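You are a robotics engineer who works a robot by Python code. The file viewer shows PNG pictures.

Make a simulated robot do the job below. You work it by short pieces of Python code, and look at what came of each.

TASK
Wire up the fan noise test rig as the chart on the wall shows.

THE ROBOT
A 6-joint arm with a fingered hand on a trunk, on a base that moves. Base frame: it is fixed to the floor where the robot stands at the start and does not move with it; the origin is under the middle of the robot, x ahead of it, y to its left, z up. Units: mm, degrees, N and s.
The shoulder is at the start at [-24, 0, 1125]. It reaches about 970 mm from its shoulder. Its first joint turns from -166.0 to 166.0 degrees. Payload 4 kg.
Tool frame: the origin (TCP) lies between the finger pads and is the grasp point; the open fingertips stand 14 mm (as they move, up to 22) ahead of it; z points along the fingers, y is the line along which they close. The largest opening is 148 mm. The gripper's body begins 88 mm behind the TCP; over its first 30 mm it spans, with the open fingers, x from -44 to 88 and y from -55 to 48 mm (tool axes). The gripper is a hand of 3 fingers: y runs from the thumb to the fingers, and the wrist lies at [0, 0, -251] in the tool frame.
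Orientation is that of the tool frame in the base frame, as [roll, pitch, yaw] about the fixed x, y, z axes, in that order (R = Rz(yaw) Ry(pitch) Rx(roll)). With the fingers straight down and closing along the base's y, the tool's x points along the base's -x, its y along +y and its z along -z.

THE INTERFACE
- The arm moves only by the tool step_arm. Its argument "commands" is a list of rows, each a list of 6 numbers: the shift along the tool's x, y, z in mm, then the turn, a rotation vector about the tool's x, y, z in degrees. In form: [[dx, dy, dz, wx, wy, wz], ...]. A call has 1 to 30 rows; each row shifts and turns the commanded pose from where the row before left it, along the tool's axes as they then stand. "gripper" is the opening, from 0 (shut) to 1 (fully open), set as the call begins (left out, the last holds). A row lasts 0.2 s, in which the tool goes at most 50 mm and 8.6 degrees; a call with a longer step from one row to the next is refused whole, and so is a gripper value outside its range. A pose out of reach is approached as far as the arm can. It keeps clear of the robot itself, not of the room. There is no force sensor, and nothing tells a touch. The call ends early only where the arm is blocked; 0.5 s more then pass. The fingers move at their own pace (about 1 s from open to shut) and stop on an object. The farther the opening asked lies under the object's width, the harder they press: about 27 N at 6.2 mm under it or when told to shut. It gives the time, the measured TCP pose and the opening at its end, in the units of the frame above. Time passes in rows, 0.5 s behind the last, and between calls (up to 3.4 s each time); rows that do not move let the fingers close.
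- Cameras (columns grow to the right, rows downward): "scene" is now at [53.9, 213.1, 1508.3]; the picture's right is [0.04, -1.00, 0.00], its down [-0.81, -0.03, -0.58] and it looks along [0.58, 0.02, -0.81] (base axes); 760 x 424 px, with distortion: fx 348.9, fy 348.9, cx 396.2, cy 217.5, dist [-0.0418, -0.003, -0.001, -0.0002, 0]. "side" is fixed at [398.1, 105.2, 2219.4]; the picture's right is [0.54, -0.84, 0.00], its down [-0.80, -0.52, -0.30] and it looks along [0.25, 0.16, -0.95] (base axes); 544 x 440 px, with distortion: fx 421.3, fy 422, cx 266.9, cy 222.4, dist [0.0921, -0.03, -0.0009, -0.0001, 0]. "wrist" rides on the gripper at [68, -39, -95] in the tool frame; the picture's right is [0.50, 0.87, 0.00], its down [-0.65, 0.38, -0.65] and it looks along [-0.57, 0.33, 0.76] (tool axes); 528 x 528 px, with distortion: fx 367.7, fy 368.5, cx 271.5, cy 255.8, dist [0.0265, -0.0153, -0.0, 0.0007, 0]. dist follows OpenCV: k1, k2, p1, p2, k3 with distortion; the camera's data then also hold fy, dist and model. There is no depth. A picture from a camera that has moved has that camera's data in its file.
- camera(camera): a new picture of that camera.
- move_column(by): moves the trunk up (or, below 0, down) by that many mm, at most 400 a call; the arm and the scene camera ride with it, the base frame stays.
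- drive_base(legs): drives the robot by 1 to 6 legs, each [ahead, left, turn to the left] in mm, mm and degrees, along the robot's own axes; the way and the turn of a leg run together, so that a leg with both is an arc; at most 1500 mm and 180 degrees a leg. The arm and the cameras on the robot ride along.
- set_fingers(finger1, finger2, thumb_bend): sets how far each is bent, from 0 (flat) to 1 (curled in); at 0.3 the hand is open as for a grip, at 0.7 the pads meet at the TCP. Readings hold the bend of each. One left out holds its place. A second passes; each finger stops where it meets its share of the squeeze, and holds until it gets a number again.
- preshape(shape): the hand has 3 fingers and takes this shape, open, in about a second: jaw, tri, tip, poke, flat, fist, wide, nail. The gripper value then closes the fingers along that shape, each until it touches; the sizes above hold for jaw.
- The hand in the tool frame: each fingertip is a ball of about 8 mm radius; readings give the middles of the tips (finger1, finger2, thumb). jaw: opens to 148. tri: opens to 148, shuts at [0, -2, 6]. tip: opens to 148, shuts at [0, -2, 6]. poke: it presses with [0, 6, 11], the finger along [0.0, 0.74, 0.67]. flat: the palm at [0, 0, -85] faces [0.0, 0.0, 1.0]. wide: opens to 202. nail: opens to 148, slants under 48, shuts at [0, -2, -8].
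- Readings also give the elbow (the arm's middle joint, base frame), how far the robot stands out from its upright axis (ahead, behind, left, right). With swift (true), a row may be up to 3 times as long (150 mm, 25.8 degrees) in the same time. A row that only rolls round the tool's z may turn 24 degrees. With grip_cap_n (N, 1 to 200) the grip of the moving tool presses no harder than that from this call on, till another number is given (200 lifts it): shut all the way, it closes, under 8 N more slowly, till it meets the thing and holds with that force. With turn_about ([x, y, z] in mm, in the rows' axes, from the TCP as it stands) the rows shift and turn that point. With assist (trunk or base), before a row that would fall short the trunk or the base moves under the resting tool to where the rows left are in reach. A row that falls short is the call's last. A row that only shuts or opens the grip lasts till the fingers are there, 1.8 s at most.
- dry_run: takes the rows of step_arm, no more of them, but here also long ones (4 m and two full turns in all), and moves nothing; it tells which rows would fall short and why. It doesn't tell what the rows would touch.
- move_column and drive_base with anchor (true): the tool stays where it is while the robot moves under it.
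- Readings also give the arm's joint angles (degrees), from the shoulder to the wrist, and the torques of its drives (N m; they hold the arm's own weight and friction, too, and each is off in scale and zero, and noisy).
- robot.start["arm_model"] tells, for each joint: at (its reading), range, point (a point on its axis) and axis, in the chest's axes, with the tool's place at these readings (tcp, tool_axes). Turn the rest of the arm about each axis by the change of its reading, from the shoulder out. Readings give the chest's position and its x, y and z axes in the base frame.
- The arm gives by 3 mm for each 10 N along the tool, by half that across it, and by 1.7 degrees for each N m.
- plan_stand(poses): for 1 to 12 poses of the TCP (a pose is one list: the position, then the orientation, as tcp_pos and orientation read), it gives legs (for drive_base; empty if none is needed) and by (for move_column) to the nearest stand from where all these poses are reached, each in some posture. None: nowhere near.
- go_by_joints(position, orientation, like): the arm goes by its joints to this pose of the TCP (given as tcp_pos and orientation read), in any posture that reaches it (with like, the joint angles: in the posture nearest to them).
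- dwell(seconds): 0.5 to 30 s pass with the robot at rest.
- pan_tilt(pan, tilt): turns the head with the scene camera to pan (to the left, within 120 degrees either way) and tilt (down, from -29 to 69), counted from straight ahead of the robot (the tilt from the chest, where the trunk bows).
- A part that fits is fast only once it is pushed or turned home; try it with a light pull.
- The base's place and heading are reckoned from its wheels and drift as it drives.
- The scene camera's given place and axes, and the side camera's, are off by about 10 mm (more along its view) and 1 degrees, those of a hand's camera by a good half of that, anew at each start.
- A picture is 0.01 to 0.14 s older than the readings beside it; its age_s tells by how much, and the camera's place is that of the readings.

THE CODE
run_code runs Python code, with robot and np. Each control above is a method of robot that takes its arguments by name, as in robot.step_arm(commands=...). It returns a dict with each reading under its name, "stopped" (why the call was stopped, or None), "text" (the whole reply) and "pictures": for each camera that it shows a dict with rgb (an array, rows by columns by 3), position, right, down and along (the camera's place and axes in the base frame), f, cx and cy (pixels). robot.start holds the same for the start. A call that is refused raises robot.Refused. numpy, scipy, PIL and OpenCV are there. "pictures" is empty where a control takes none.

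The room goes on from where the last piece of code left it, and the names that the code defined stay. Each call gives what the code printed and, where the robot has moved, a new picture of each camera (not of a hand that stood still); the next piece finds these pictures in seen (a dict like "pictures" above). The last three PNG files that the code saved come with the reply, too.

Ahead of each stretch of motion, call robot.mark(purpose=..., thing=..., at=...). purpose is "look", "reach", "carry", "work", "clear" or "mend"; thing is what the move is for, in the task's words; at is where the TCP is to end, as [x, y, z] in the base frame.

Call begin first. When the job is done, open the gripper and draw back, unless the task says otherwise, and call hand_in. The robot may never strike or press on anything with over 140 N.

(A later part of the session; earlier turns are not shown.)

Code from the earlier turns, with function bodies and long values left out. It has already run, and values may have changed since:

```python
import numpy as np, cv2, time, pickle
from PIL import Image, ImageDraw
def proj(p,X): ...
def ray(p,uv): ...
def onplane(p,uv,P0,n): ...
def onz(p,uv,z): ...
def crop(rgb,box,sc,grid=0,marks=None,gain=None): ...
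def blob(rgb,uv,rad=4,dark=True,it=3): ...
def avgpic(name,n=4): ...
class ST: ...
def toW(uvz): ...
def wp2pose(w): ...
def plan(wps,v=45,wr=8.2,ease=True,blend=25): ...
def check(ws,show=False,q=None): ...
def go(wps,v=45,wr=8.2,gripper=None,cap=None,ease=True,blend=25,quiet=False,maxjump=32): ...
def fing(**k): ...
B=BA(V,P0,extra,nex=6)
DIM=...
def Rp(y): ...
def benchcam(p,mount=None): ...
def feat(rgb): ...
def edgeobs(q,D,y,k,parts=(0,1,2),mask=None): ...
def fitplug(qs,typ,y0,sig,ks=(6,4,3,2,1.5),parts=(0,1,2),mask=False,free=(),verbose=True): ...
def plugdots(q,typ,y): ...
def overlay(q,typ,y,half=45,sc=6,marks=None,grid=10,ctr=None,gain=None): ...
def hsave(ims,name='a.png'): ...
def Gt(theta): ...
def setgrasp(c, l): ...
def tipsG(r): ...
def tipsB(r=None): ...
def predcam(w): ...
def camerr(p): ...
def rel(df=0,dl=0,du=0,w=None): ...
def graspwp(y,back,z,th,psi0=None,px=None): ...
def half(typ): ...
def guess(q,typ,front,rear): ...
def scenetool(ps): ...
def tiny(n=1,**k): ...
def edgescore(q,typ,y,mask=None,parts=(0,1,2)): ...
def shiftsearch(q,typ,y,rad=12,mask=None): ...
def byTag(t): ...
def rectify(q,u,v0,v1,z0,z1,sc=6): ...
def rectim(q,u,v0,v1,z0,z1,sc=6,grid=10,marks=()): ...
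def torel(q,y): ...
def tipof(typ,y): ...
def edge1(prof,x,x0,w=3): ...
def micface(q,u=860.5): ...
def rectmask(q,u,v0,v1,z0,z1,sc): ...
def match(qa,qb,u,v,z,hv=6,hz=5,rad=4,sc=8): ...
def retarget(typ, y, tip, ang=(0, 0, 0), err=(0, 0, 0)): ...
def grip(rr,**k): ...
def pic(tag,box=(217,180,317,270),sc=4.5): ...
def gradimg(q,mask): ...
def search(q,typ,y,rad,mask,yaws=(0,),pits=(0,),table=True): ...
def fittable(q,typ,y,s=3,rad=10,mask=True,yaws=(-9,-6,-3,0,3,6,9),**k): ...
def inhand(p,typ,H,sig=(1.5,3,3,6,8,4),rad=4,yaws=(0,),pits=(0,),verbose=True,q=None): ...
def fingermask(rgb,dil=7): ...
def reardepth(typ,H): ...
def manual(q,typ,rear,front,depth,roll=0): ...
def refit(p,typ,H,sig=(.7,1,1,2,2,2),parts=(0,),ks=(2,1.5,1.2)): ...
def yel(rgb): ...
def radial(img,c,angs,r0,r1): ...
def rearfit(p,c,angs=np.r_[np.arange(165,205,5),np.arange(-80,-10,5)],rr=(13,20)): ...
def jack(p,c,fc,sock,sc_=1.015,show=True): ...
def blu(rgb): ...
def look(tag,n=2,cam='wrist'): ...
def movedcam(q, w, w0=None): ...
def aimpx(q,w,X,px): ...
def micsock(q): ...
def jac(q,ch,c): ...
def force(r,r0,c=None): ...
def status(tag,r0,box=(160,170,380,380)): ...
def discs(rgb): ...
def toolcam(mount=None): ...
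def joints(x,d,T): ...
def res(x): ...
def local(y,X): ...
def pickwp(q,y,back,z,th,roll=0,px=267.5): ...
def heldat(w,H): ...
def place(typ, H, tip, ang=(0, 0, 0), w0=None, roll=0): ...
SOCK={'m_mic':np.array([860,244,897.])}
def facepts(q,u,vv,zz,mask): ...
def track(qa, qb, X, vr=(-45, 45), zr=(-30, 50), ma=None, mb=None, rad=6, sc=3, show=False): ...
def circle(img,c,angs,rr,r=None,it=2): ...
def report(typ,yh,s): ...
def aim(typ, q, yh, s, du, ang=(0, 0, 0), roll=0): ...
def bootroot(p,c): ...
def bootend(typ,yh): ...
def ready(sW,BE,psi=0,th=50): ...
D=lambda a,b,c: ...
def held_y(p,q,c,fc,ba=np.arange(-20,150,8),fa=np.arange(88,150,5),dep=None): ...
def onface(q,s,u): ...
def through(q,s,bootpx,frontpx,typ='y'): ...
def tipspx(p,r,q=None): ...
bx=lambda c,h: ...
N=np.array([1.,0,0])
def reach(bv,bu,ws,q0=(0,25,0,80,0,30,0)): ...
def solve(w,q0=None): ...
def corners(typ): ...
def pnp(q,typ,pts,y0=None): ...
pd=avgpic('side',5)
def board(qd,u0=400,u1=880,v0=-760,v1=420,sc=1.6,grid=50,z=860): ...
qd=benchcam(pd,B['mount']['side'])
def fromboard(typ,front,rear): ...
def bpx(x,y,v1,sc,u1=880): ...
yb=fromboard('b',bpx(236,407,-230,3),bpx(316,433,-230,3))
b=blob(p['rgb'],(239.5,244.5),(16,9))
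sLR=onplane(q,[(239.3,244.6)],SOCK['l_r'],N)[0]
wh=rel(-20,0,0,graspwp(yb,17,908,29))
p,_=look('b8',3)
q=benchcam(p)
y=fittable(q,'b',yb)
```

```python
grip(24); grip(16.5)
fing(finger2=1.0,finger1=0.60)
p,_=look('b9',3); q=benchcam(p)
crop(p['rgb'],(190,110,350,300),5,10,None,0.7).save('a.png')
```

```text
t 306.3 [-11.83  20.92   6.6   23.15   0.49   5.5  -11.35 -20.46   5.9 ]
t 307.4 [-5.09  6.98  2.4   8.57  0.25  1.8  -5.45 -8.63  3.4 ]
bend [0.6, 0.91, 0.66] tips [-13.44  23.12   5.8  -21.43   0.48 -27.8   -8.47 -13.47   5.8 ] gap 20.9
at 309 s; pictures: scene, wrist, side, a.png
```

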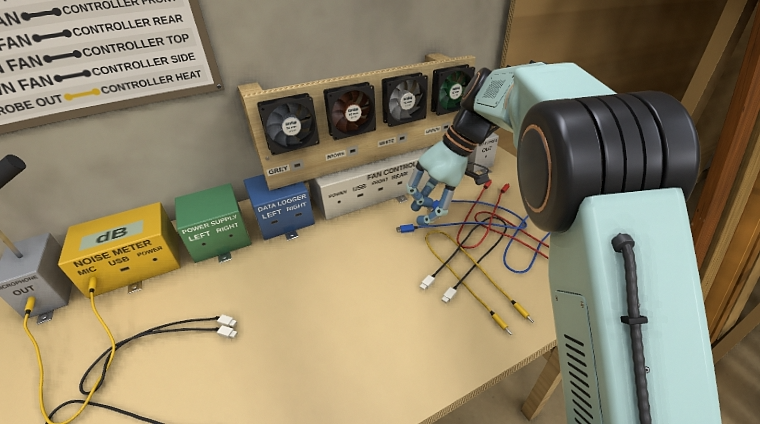

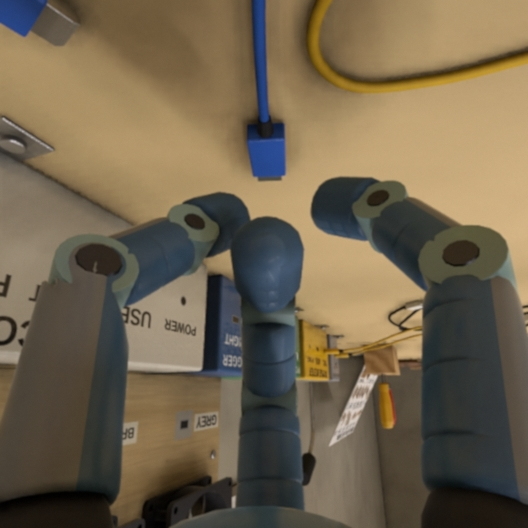

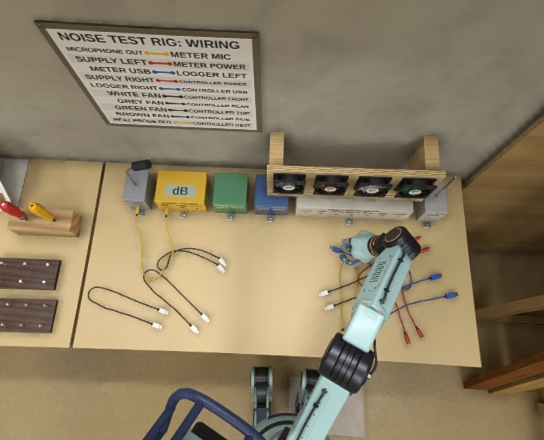

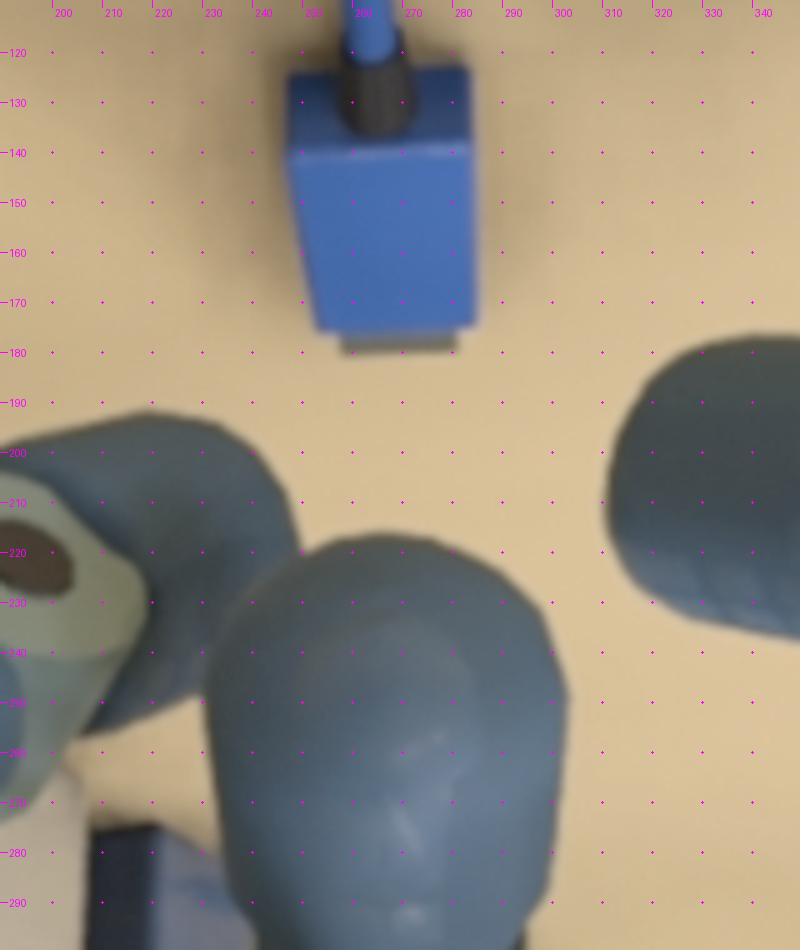

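```python
y=fittable(q,'b',y,rad=0)
wg=pickwp(q,y,17.5,867.3,29,px=276); wg[3]=min(wg[3],71); print(wg,check(plan([wg],v=15))[2][-1])
r0=ST.r
go([rel(-3,0,12,wg),wg],v=[20,6],blend=10)
print(tipsG(ST.r).ravel(),ST.r['bend'])
fing(finger1=0.662)
status('b10',r0,(190,160,350,300))
```

```text
fit b [ 743.68 -310.62  862.2    71.15    2.95    0.14] +- [0.46 1.18 0.84 0.42 0.7  0.79] n [159] med 0.26 
[ 741.51 -331.15  867.3    71.     29.      0.  ] [  25.5    30.75    0.     70.76   35.54   74.69 -169.55]
t 310.4 6 rows; at [ 741.51 -331.15  867.3    71.     29.      0.  ] err [-0.5   2.81  3.04 -0.11 -0.13  0.21] q [25.2, 30.8, 0.0, 70.2, 35.3, 75.2, -168.7]
[-11.46  22.55   5.3  -21.08  -1.11 -45.2   -8.47 -13.47   5.8 ] [0.61, 1.0, 0.35]
bend [0.65, 1.0, 0.35] tips [ -8.69  14.14   6.3  -21.08  -1.11 -45.2   -8.32 -14.02   5.8 ] gap 12.2 
tips(cam) [ 727.87 -323.6   869.09  730.64 -362.41  908.12  754.52 -332.69  869.7 ] hand [ -8.69  14.14   6.3  -21.08  -1.11 -45.2   -8.32 -14.02   5.8 ] cam [ 700.99 -441.55  922.65] F [ 2.11  0.55 -6.33]
at 312 s; pictures: scene, wrist, side, a.png
```

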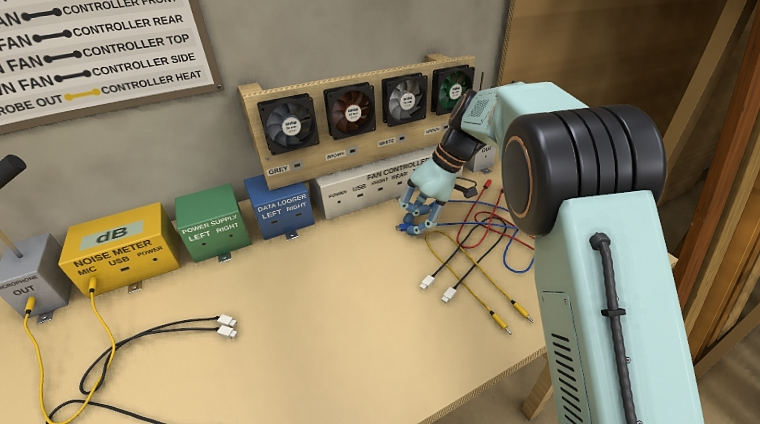

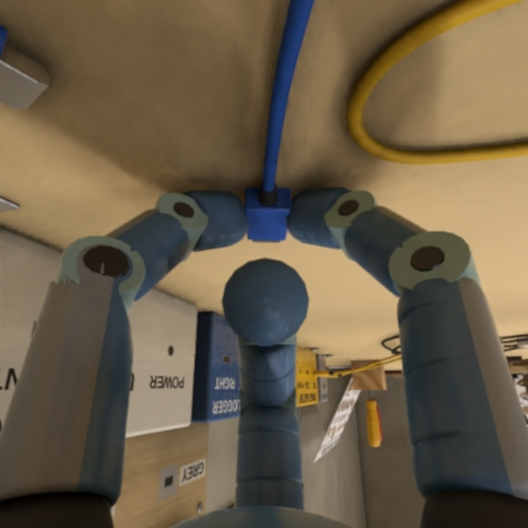

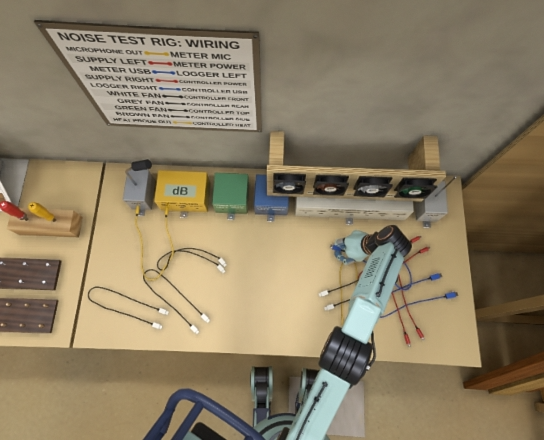

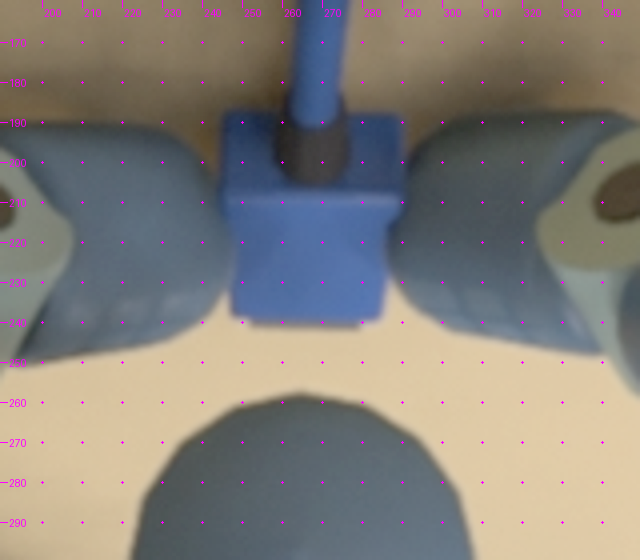

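```python
p,_=look('b10b',3); q=benchcam(p); y=fittable(q,'b',y,rad=8); H=torel(q,y)
def hstat(tag,typ='b',rad=5,**k):
    global p,q,y,H
    p,_=look(tag,3); q,y,H=inhand(p,typ,H,sig=(2,2,2,5,6,5),rad=rad,yaws=k.get('yaws',(-4,0,4)),pits=k.get('pits',(-6,-3,0,3,6)))
    print('in-hand yaw %.1f'%(y[3]-ST.w[3]),'hand',tipsG(ST.r)[[0,2]].ravel(),'camerr',camerr(p))
    overlay(q,typ,y,(60,50),8,gain=.6,ctr=(267,220)).save('a.png')
robot.mark(purpose='carry',thing='blue plug to LOGGER RIGHT',at=toW([800,-130,906]).tolist())
go([[752,-300,869.3,68,30,0],[772,-215,869.5,52,33,0]],v=20)
hstat('b11')
```

```text
fit b [ 745.37 -312.91  861.68   73.04    0.74    3.07] +- [0.38 0.79 0.34 0.69 0.49 1.38] n [84] med 0.21 
t 313.8 8 rows; at [ 772.  -215.   869.5   52.    33.     0. ] err [-1.58  3.02  1.85 -0.03  0.04 -0.23] q [13.7, 21.7, 0.0, 86.4, 42.6, 53.3, -150.9]
fit b [ 780.52 -198.62  863.28   58.78    2.03   -2.64] +- [0.88 1.06 0.53 1.09 0.67 1.38] n [89] med 0.30 
in-hand yaw 6.8 hand [-11.11  12.76   7.3   -8.32 -14.02   5.8 ] camerr [-0.33  2.76  2.67]
at 314 s; pictures: scene, wrist, side, a.png
```

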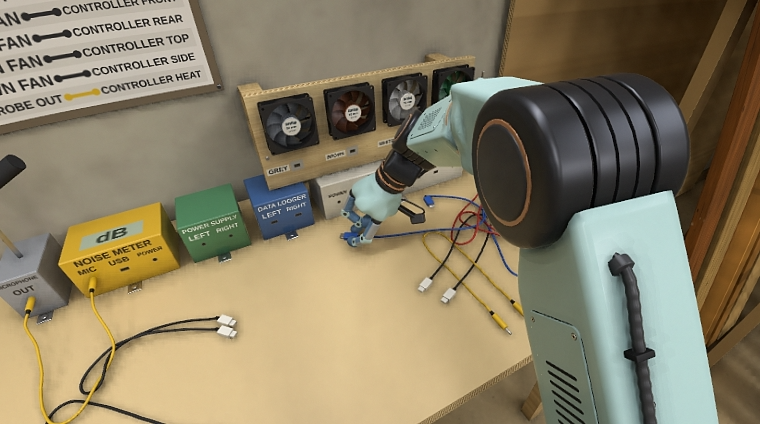

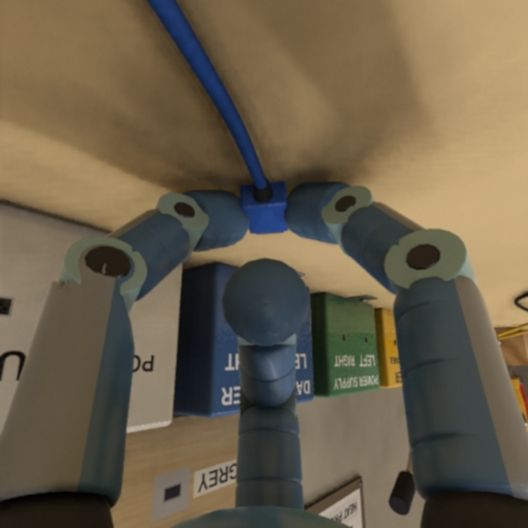

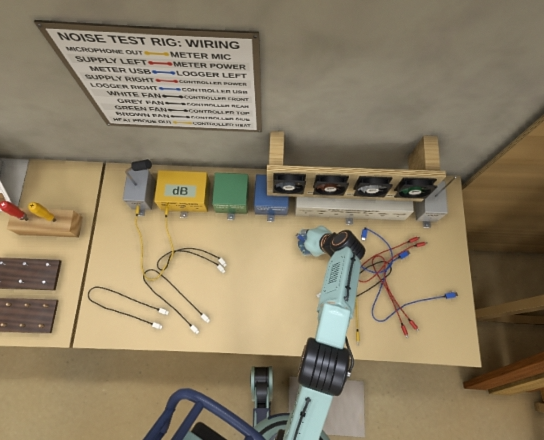

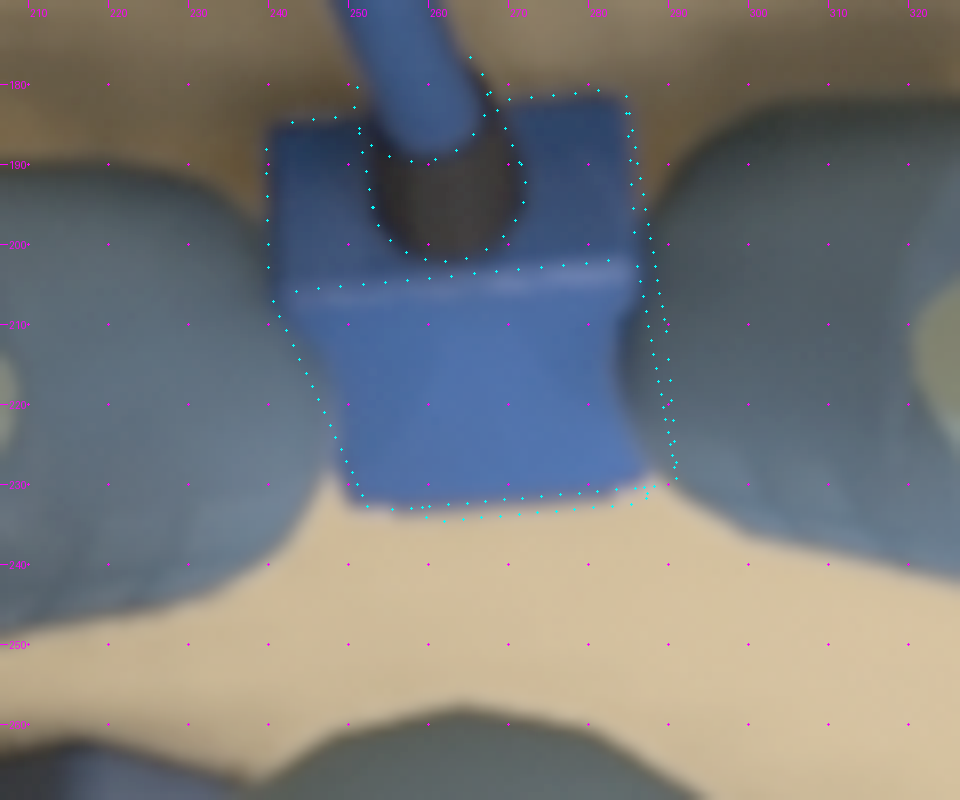

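```python
pd=avgpic('side',5); qd=benchcam(pd,B['mount']['side']); board(qd,v0=-740,v1=-230,sc=3).save('d.png')
```

```text
at 318 s; pictures: d.png
```

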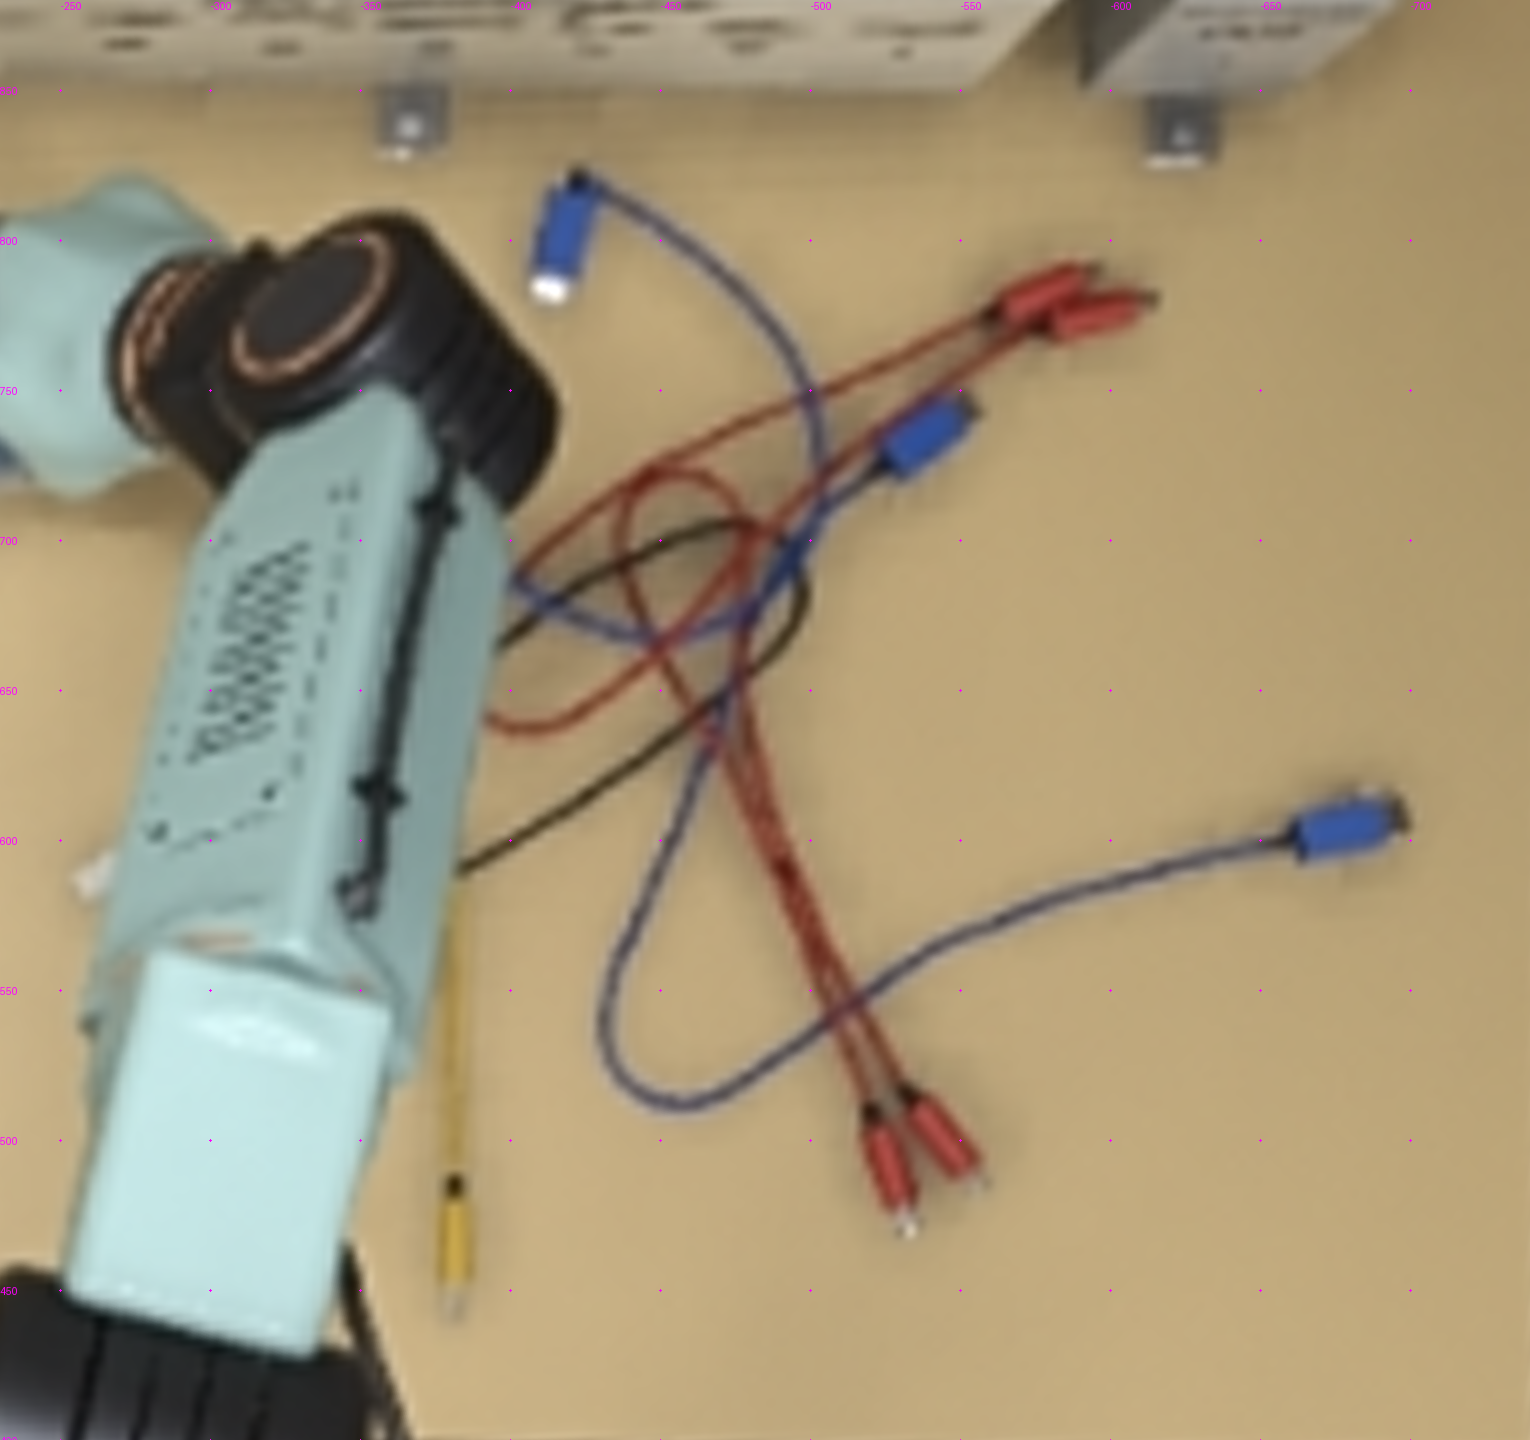

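```python
go([[786,-160,869.0,32,35,0],[796,-110,868.8,5,36,0]],v=16)
hstat('b12')
```

```text
t 320.6 9 rows; at [ 796.  -110.   868.8    5.    36.     0. ] err [-2.16  2.71  3.46  0.4   0.17  0.23] q [-9.1, 15.2, 0.0, 98.8, -9.0, 17.5, -50.8]
fit b [ 812.12 -105.35  862.41    9.12    2.24   -0.83] +- [1.58 0.74 0.54 1.55 0.57 1.69] n [75] med 0.26 
in-hand yaw 4.1 hand [-11.11  12.76   7.3   -8.32 -14.02   5.8 ] camerr [0.21 2.14 2.09]
at 321 s; pictures: scene, wrist, side, a.png
```

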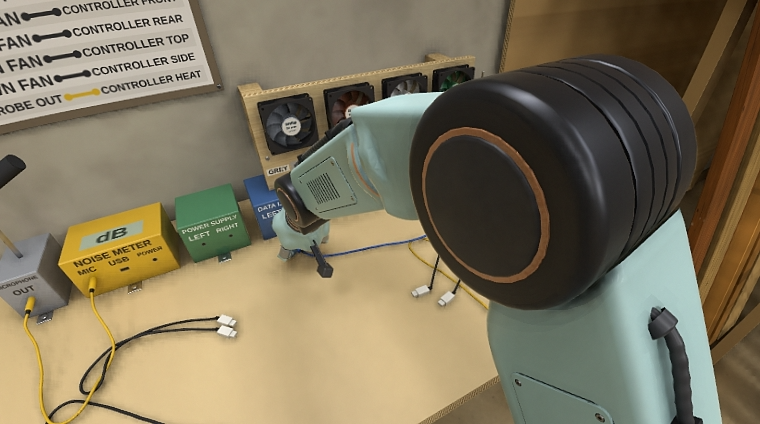

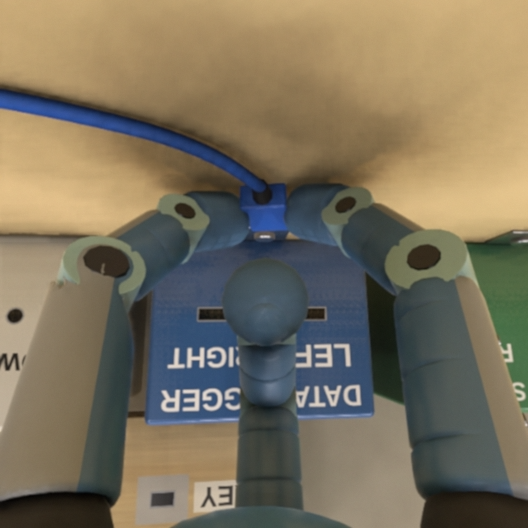

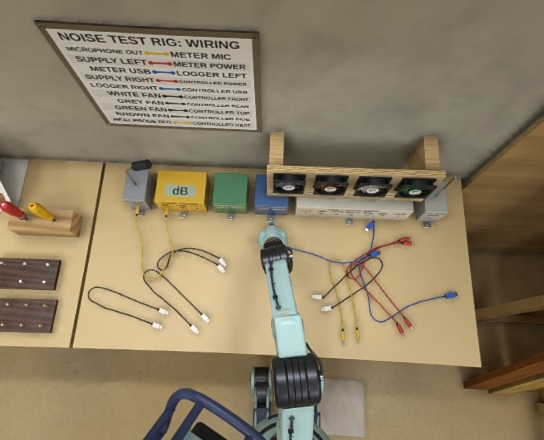

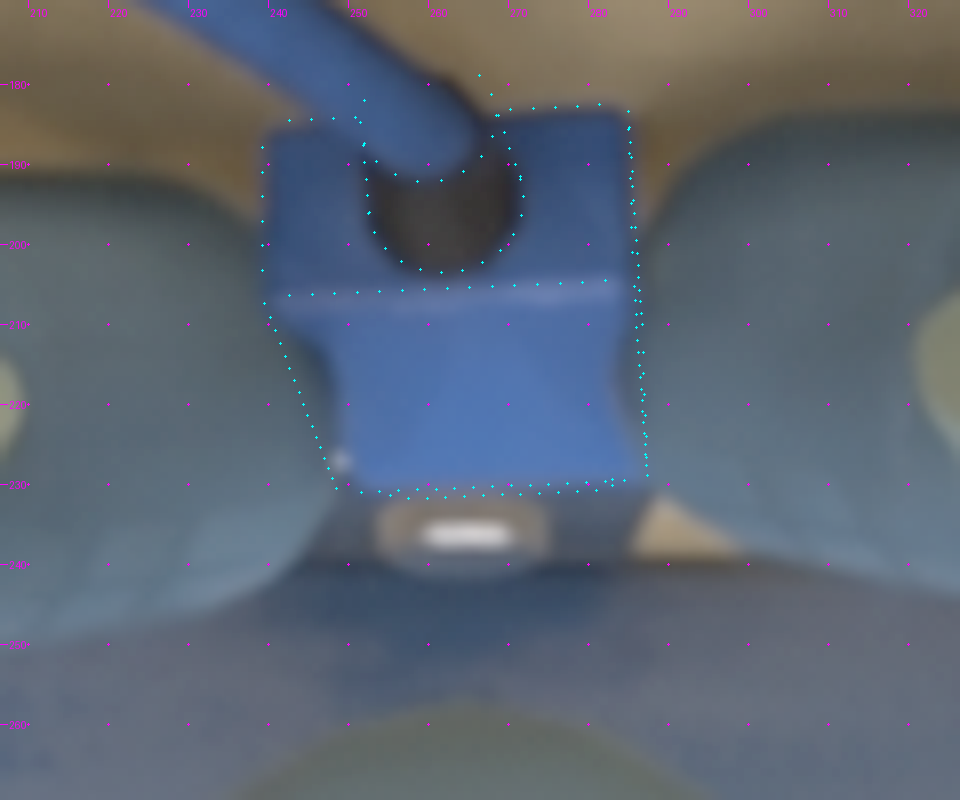

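```python
s=sLR.copy()
wa=aim('b',q,y,s,-20,(-0.6,0,0)); print(wa)
go([wa],v=9)
hstat('b13'); print(proj(q,s))
```

```text
[ 812.5  -129.73  903.83   -4.32   33.87    0.67]
t 322.8 7 rows; at [ 812.5  -129.73  903.83   -4.32   33.87    0.67] err [-1.28  5.03  0.97  0.12 -0.1  -0.02] q [-9.1, 16.0, 0.0, 90.3, -15.7, 28.7, -37.2]
fit b [ 829.07 -126.9   898.92   -4.16    5.91   -0.1 ] +- [2.   1.   2.   4.88 6.   5.  ] n [1] med 0.02 
in-hand yaw 0.2 hand [-13.24   4.87   8.4   -7.84 -13.37   5.9 ] camerr [0.66 3.49 1.08]
[[268.49 243.58]]
at 323 s; pictures: scene, wrist, side, a.png
```

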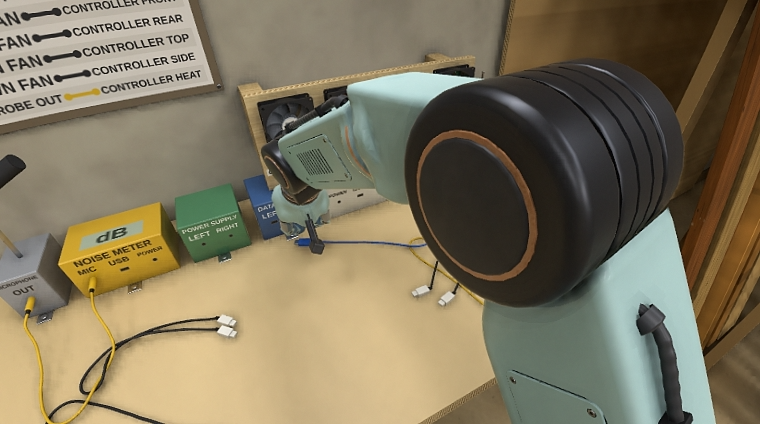

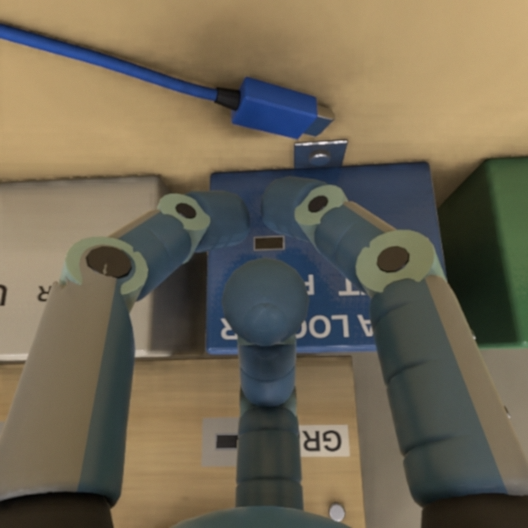

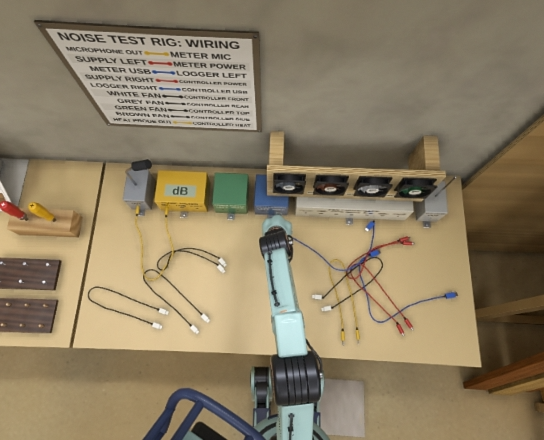

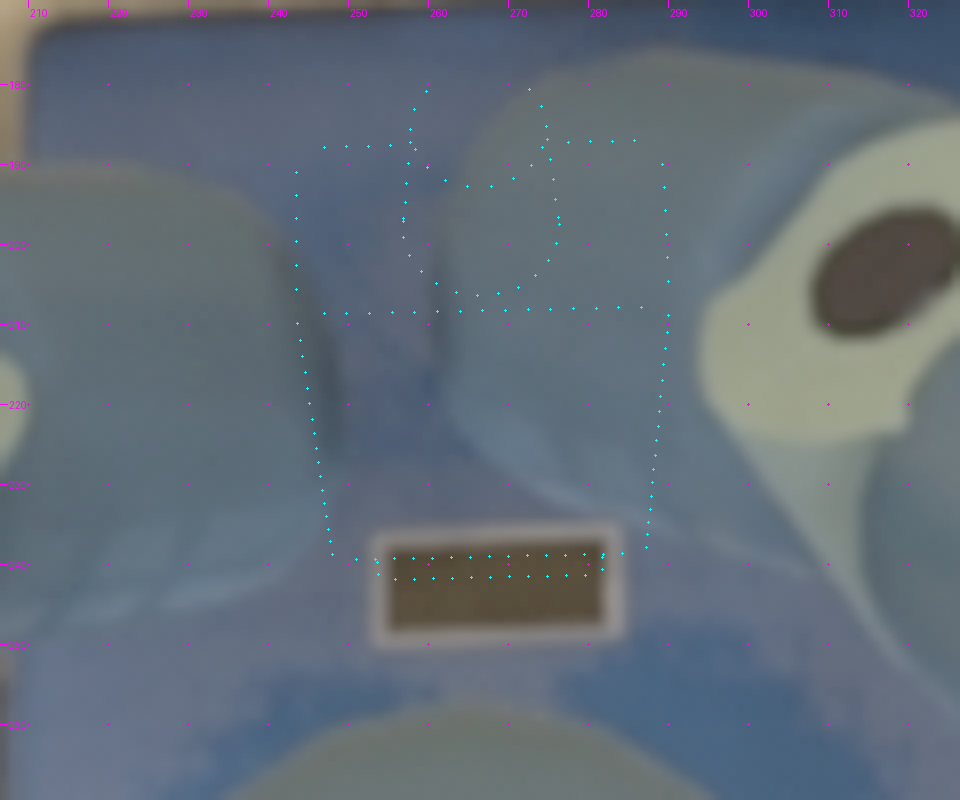

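```python
sLR2=onplane(q,[(268.3,242.7)],SOCK['l_r'],N)[0]; print('socket',sLR2); qLR=q; sLR=sLR2
y0=guess(q,'b',(308,120),(241,100)); print(y0)
y=fittable(q,'b',y0,rad=8,free=('L','Lp','Hp','Wp')); 
Dk=dict(DIM['b']); DIM['b']=dict(fitplug.D)
overlay(q,'b',y,(80,50),8,gain=.6).save('a.png'); DIM['b']=Dk
print('face foot',onz(q,[(215,172.5),(425,162)],857.6))
```

```text
socket [ 855.8  -128.67  896.02]
[ 811.49 -110.07  861.6    59.79    0.      0.  ]
fit b [ 810.18 -111.81  861.5    64.09    1.59   -0.89] +- [0.87 1.27 0.4  1.14 1.   1.19] n [130] med 0.23 {'L': 25.2, 'Lp': 9.3, 'Hp': 4.89, 'Wp': 11.08}
face foot [[ 856.12 -155.09  857.6 ]
 [ 857.48  -50.89  857.6 ]]
at 323 s; pictures: a.png
```

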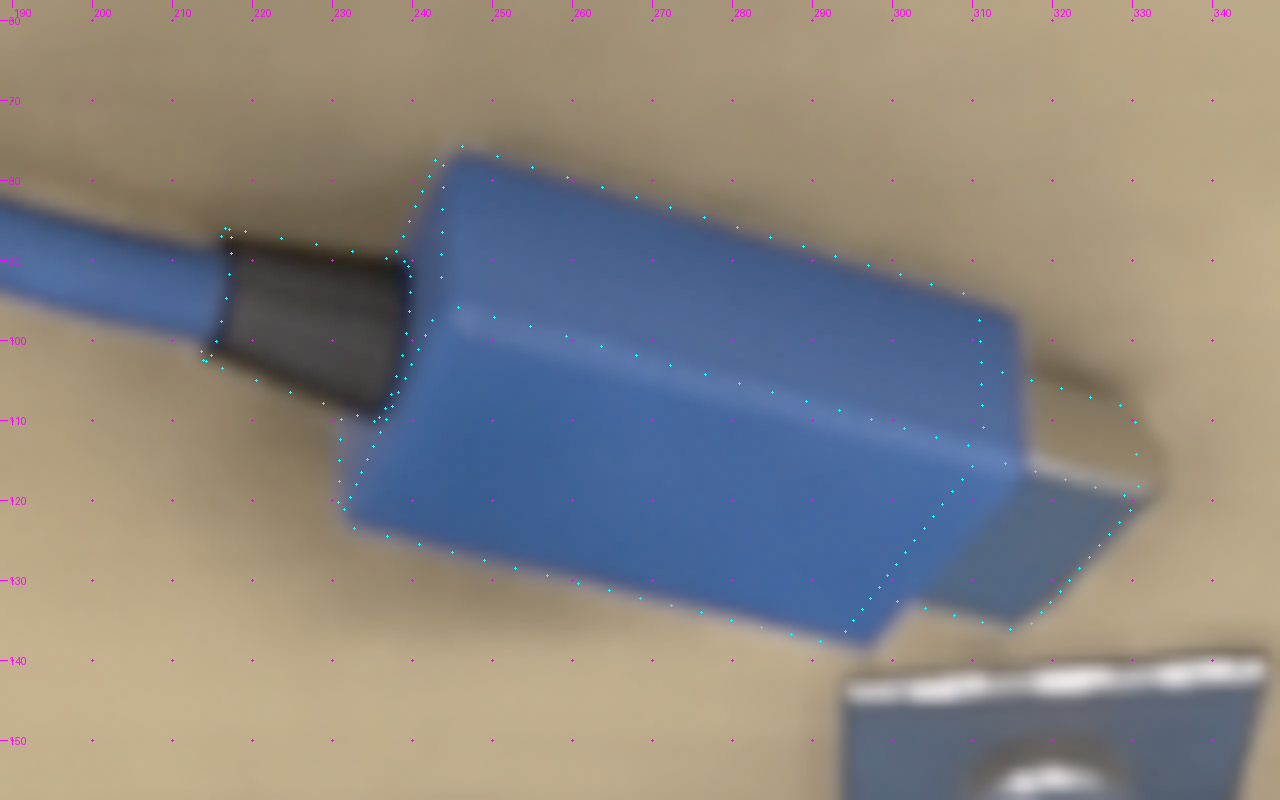

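```python
DIM['b'].update(L=27.3,Lp=8,Hp=4.4,Wp=11.8)
y0=y.copy(); y0[:3]+=Rp(y)[:,0]*2.1
y=fittable(q,'b',y0,rad=0,free=('L','W','H','Lp','Hp','Wp')); 
Dk=dict(DIM['b']); DIM['b']=dict(fitplug.D)
a=overlay(q,'b',y,(70,45),7,gain=.6); DIM['b']=Dk
q8=benchcam(byTag('b8')['pics']['wrist']); y8=fittable(q8,'b',np.array([743.9,-310,861.6,71.1,0,0]),rad=5,free=('L','W','H','Lp'))
hsave([a,overlay(q8,'b',y8,45,7,gain=.6)])
```

```text
fit b [ 811.16 -109.79  861.63   63.29    0.96   -0.08] +- [0.54 0.2  0.35 1.22 1.08 0.94] n [154] med 0.20 {'L': 27.56, 'W': 16.01, 'H': 7.48, 'Lp': 7.53, 'Hp': 4.42, 'Wp': 11.38}
fit b [ 744.35 -308.92  861.61   70.89    0.03    0.18] +- [0.28 0.62 0.35 0.39 0.4  0.8 ] n [156] med 0.18 {'L': 28.35, 'W': 15.71, 'H': 7.44, 'Lp': 6.14}
at 323 s; pictures: a.png
```

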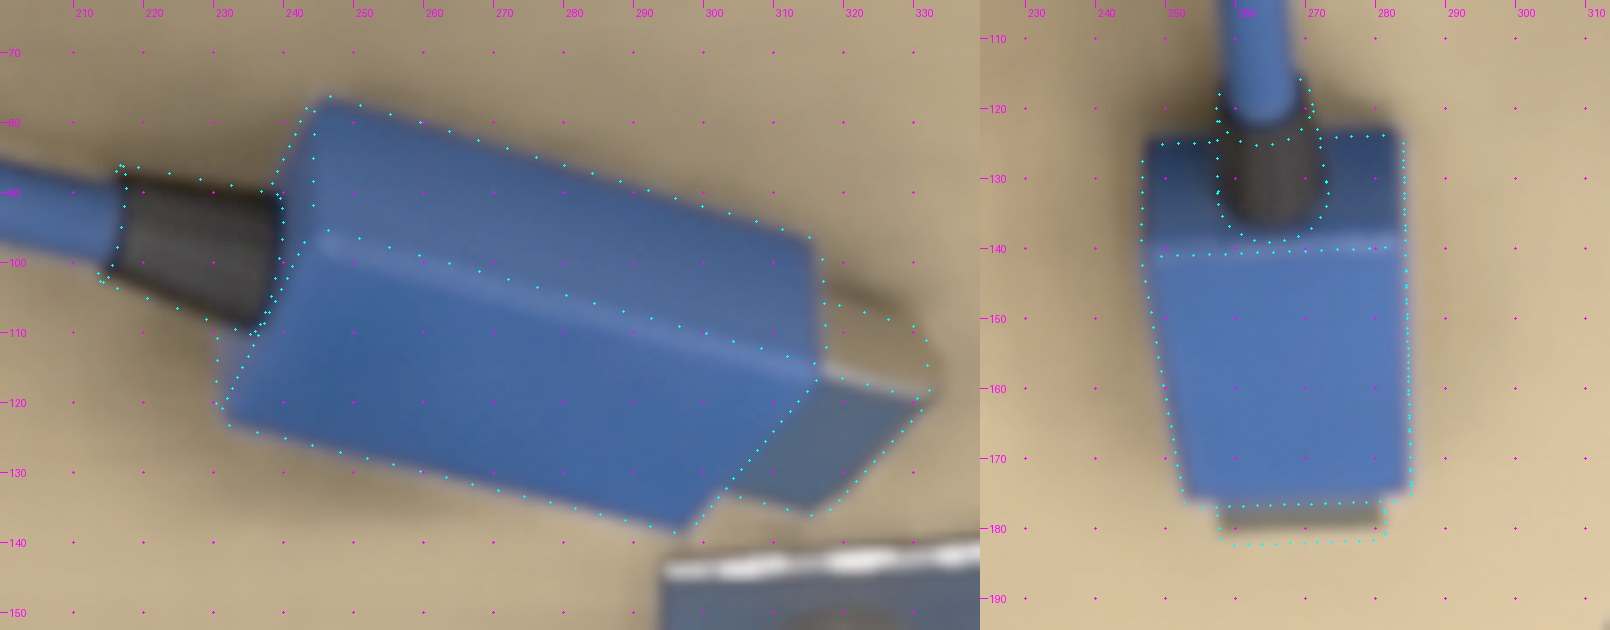

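```python
DIM['b'].update(L=27.7,W=15.9,H=7.6,Lp=7.7,Hp=4.4,Wp=11.6)
y=fittable(q,'b',y,rad=0)
wg=graspwp(y,16.5,868.5,34); wg[3]=61; wg[5]=3
wh=rel(-6,0,17,wg)
robot.mark(purpose='mend',thing='blue cable: first plug, picked again',at=wp2pose(wg)[0].tolist())
fing(finger1=0.617)
go([[798,-138,902,25,34,2],wh],v=25,cap=8)
p,_=look('b14',3); q=benchcam(p); print(camerr(p),tipsG(ST.r).ravel())
y=fittable(q,'b',y); overlay(q,'b',y,(60,55),8,gain=.7,ctr=(272,205)).save('a.png')
```

```text
fit b [ 811.48 -109.85  861.37   62.63    0.43   -0.22] +- [0.43 0.14 0.29 0.86 0.71 0.69] n [157] med 0.21 
bend [0.61, 1.0, 0.35] tips [-11.83  20.92   6.   -21.08  -1.11 -45.2   -7.84 -13.37   5.9 ] gap 18.5 
t 326.2 10 rows; at [ 800.99 -129.75  885.5    61.     34.      3.  ] err [-2.    3.2   2.5   0.37  0.    0.21] q [5.7, 27.5, 0.0, 73.5, 39.1, 61.6, -144.8]
[0.17 3.78 0.42] [-11.83  20.92   6.   -21.08  -1.11 -45.2   -8.56 -15.03   5.8 ]
fit b [ 812.02 -108.62  861.39   62.05    1.81   -0.17] +- [0.43 0.7  0.31 0.58 0.6  0.87] n [116] med 0.23
at 326 s; pictures: scene, wrist, side, a.png
```

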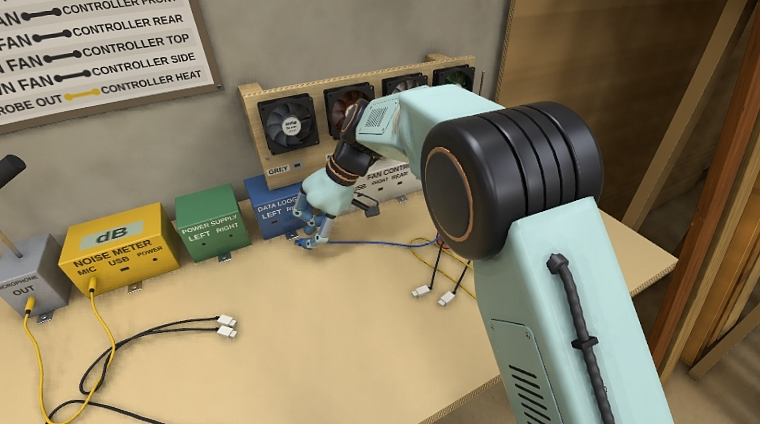

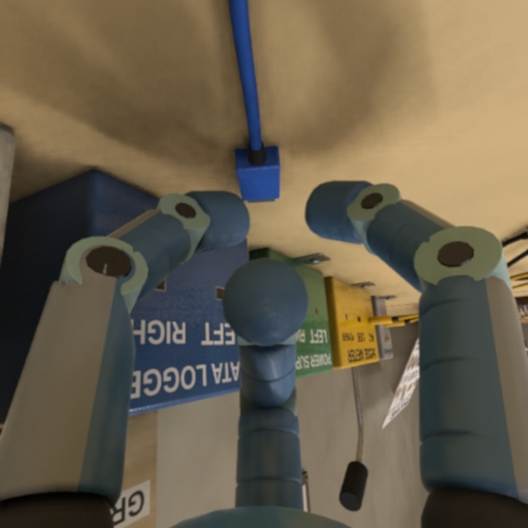

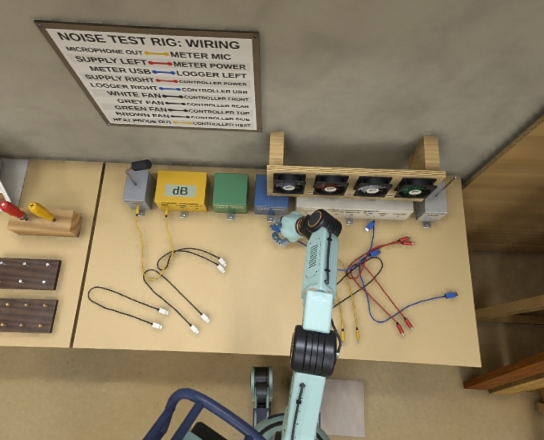

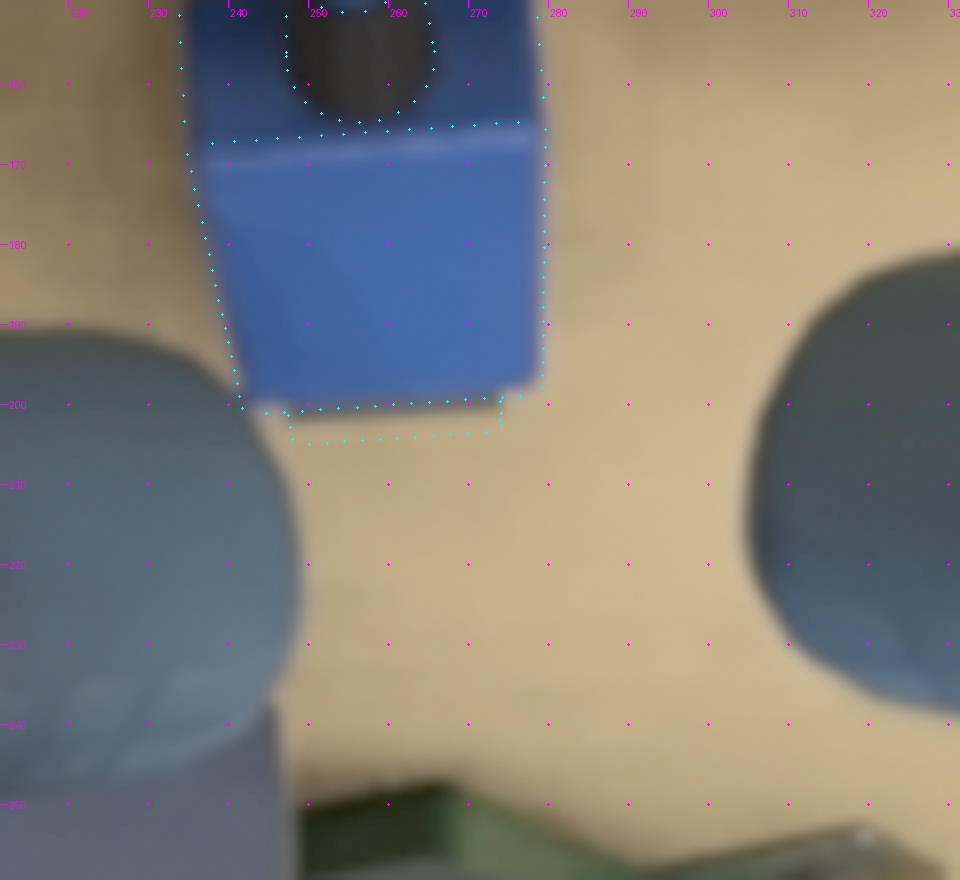

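```python
def tipedges(p,xt=(214,228),xf=(326,338)):
    f=cv2.GaussianBlur(p['rgb'].astype(np.float32),(0,0),.6); g=(f[...,0]-f[...,1])/(f.sum(2)+1); out=[]
    for a,b in (xt,xf):
        pr=g[170:215,a:b].mean(1); d=-np.gradient(pr); i=int(np.clip(d.argmax(),2,len(d)-3)); w=np.clip(d[i-2:i+3],0,None); out.append(170+(w*np.arange(i-2,i+3)).sum()/w.sum())
    return np.array(out)
e0=tipedges(p); print(e0)
wg=pickwp(q,y,16.5,868.8,34,roll=3,px=276); print(wg)
r0=ST.r
go([rel(-1,0,9,wg),wg],v=[9,5],blend=10)
status('b15',r0,(190,160,350,300)); p=byTag('b15')['pics']['wrist']; print(tipedges(p)-e0)
```

```text
[191.95 182.75]
[ 808.5  -127.74  868.8    62.05   34.      3.  ]
t 327.7 5 rows; at [ 808.5  -127.74  868.8    62.05   34.      3.  ] err [-1.87  4.92  1.39  0.22  0.08  0.15] q [5.3, 29.9, 0.0, 71.9, 39.3, 61.1, -145.9]
tips(cam) [ 788.17 -116.06  870.51  792.23 -159.48  905.51  821.03 -129.56  869.31] hand [-11.11  20.96   5.2  -21.08  -1.11 -45.2   -7.85 -14.4    6.6 ] cam [ 750.59 -234.09  912.69] F [-0.61 -1.2  -0.2 ]
[0.17 1.09]
at 328 s; pictures: scene, wrist, side, a.png
```

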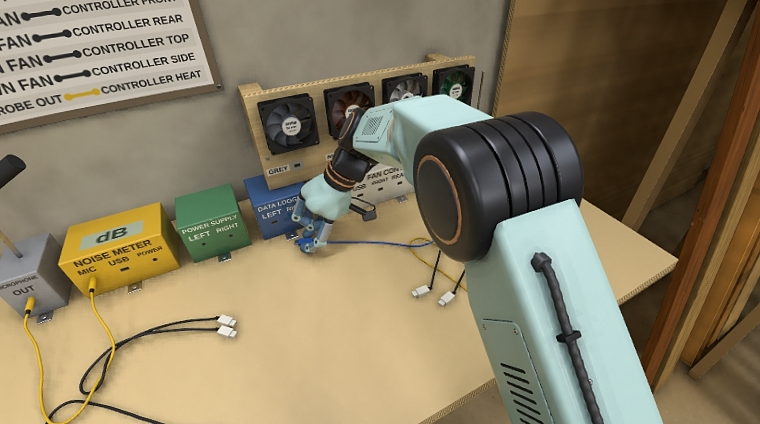

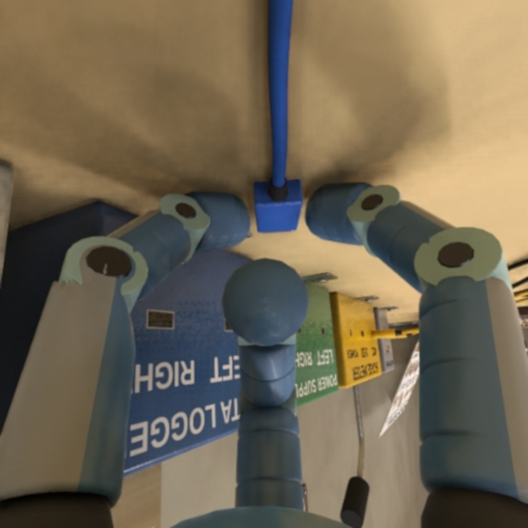

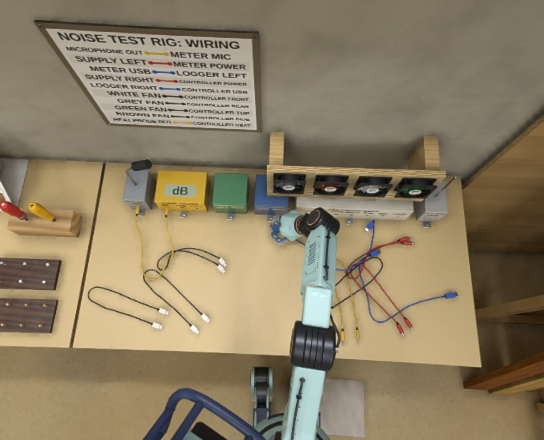

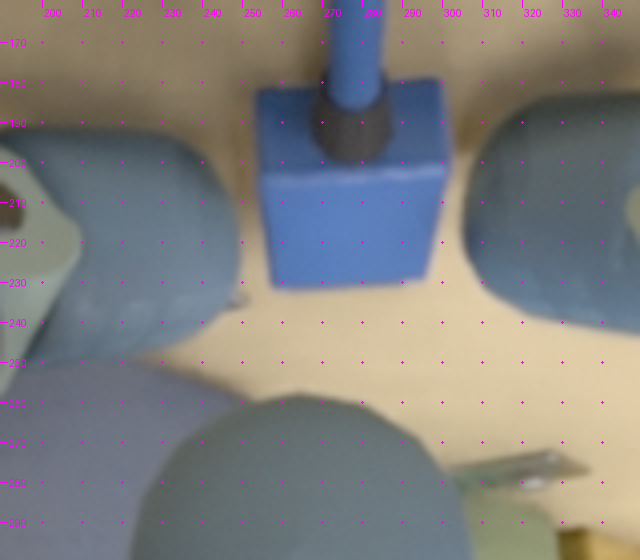

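```python
def ballloc(tag,y0,cs,dep=129.5):
    L_=byTag(tag); q=benchcam(L_['pics']['wrist']); yy=fitplug(q,'b',y0,[2,2,2,4,1,1],mask=True,ks=(3,2,1.5),verbose=True)
    d=ray(q,cs); X=q['position']+d*(dep/(d@q['along']))[:,None]; print(tag,'balls in plug frame',((X-yy[:3])@Rp(yy)).ravel()); return yy
q=benchcam(p); y=fittable(q,'b',y,rad=6)
y=ballloc('b15',y,[(222,219),(332,212.5)])
q10=benchcam(byTag('b10b')['pics']['wrist']); y10=fittable(q10,'b',np.array([746,-311,861.4,73,0,0]),rad=6); ballloc('b10b',y10,[(219.5,217.5),(314,216)])
q6=benchcam(byTag('b6b')['pics']['wrist']); y6=pnp(q6,'b',{'Rtl':(241.5,205.3),'Rtr':(286.3,204.3),'Rbl':(239.7,183.8),'Rbr':(283.3,183.6),'Ftr':(268.7,229.3)},np.array([734,-411,875,41,0,-6.])); ballloc('b6b',y6,[(211.5,212),(305,213)],131)
```

```text
fit b [ 810.77 -108.86  861.4    62.03   -0.35    0.02] +- [0.41 0.73 0.28 0.58 0.42 0.77] n [109] med 0.22 
fit b [ 810.82 -108.95  862.28   61.88    1.47   -0.11] +- [0.52 0.99 0.4  0.62 0.49 0.8 ] n [116] med 0.30 
b15 balls in plug frame [-16.71 -19.63   4.1  -17.51  19.12   4.48]
fit b [ 748.08 -311.44  861.57   68.61    0.58    0.81] +- [0.49 1.14 0.49 0.7  0.71 1.58] n [79] med 0.33 
fit b [ 747.98 -311.87  862.01   68.5     1.17    1.16] +- [0.53 1.3  0.6  0.68 0.63 1.04] n [83] med 0.29 
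b10b balls in plug frame [-20.17 -16.65   4.13 -21.64  16.58   3.48]
pnp [ 736.15 -409.21  874.84   42.43   -0.09   -6.34] rms 0.27
fit b [ 735.85 -409.94  875.05   41.71   -0.42   -6.34] +- [0.94 1.26 0.58 0.82 0.56 0.84] n [86] med 0.25 
b6b balls in plug frame [-17.93 -17.13   2.38 -25.94  14.92   6.49]
at 328 s; pictures: none, as the robot has not moved
```

```python
fing(finger1=0.70)
status('b16',r0,(190,160,350,300)); p=byTag('b16')['pics']['wrist']; print(tipedges(p,xf=(308,320))-e0)
```

```text
bend [0.63, 1.0, 0.35] tips [ -8.66  17.01   6.   -21.08  -1.11 -45.2   -7.85 -14.4    6.6 ] gap 15.4 
tips(cam) [ 792.65 -115.5   871.01  792.03 -159.24  905.51  820.82 -129.32  869.31] hand [ -8.66  17.01   6.   -21.08  -1.11 -45.2   -7.85 -14.4    6.6 ] cam [ 750.38 -233.85  912.69] F [ 0.4  -1.07 -0.99]
[0.13 5.4 ]
at 329 s; pictures: scene, wrist, side, a.png
```

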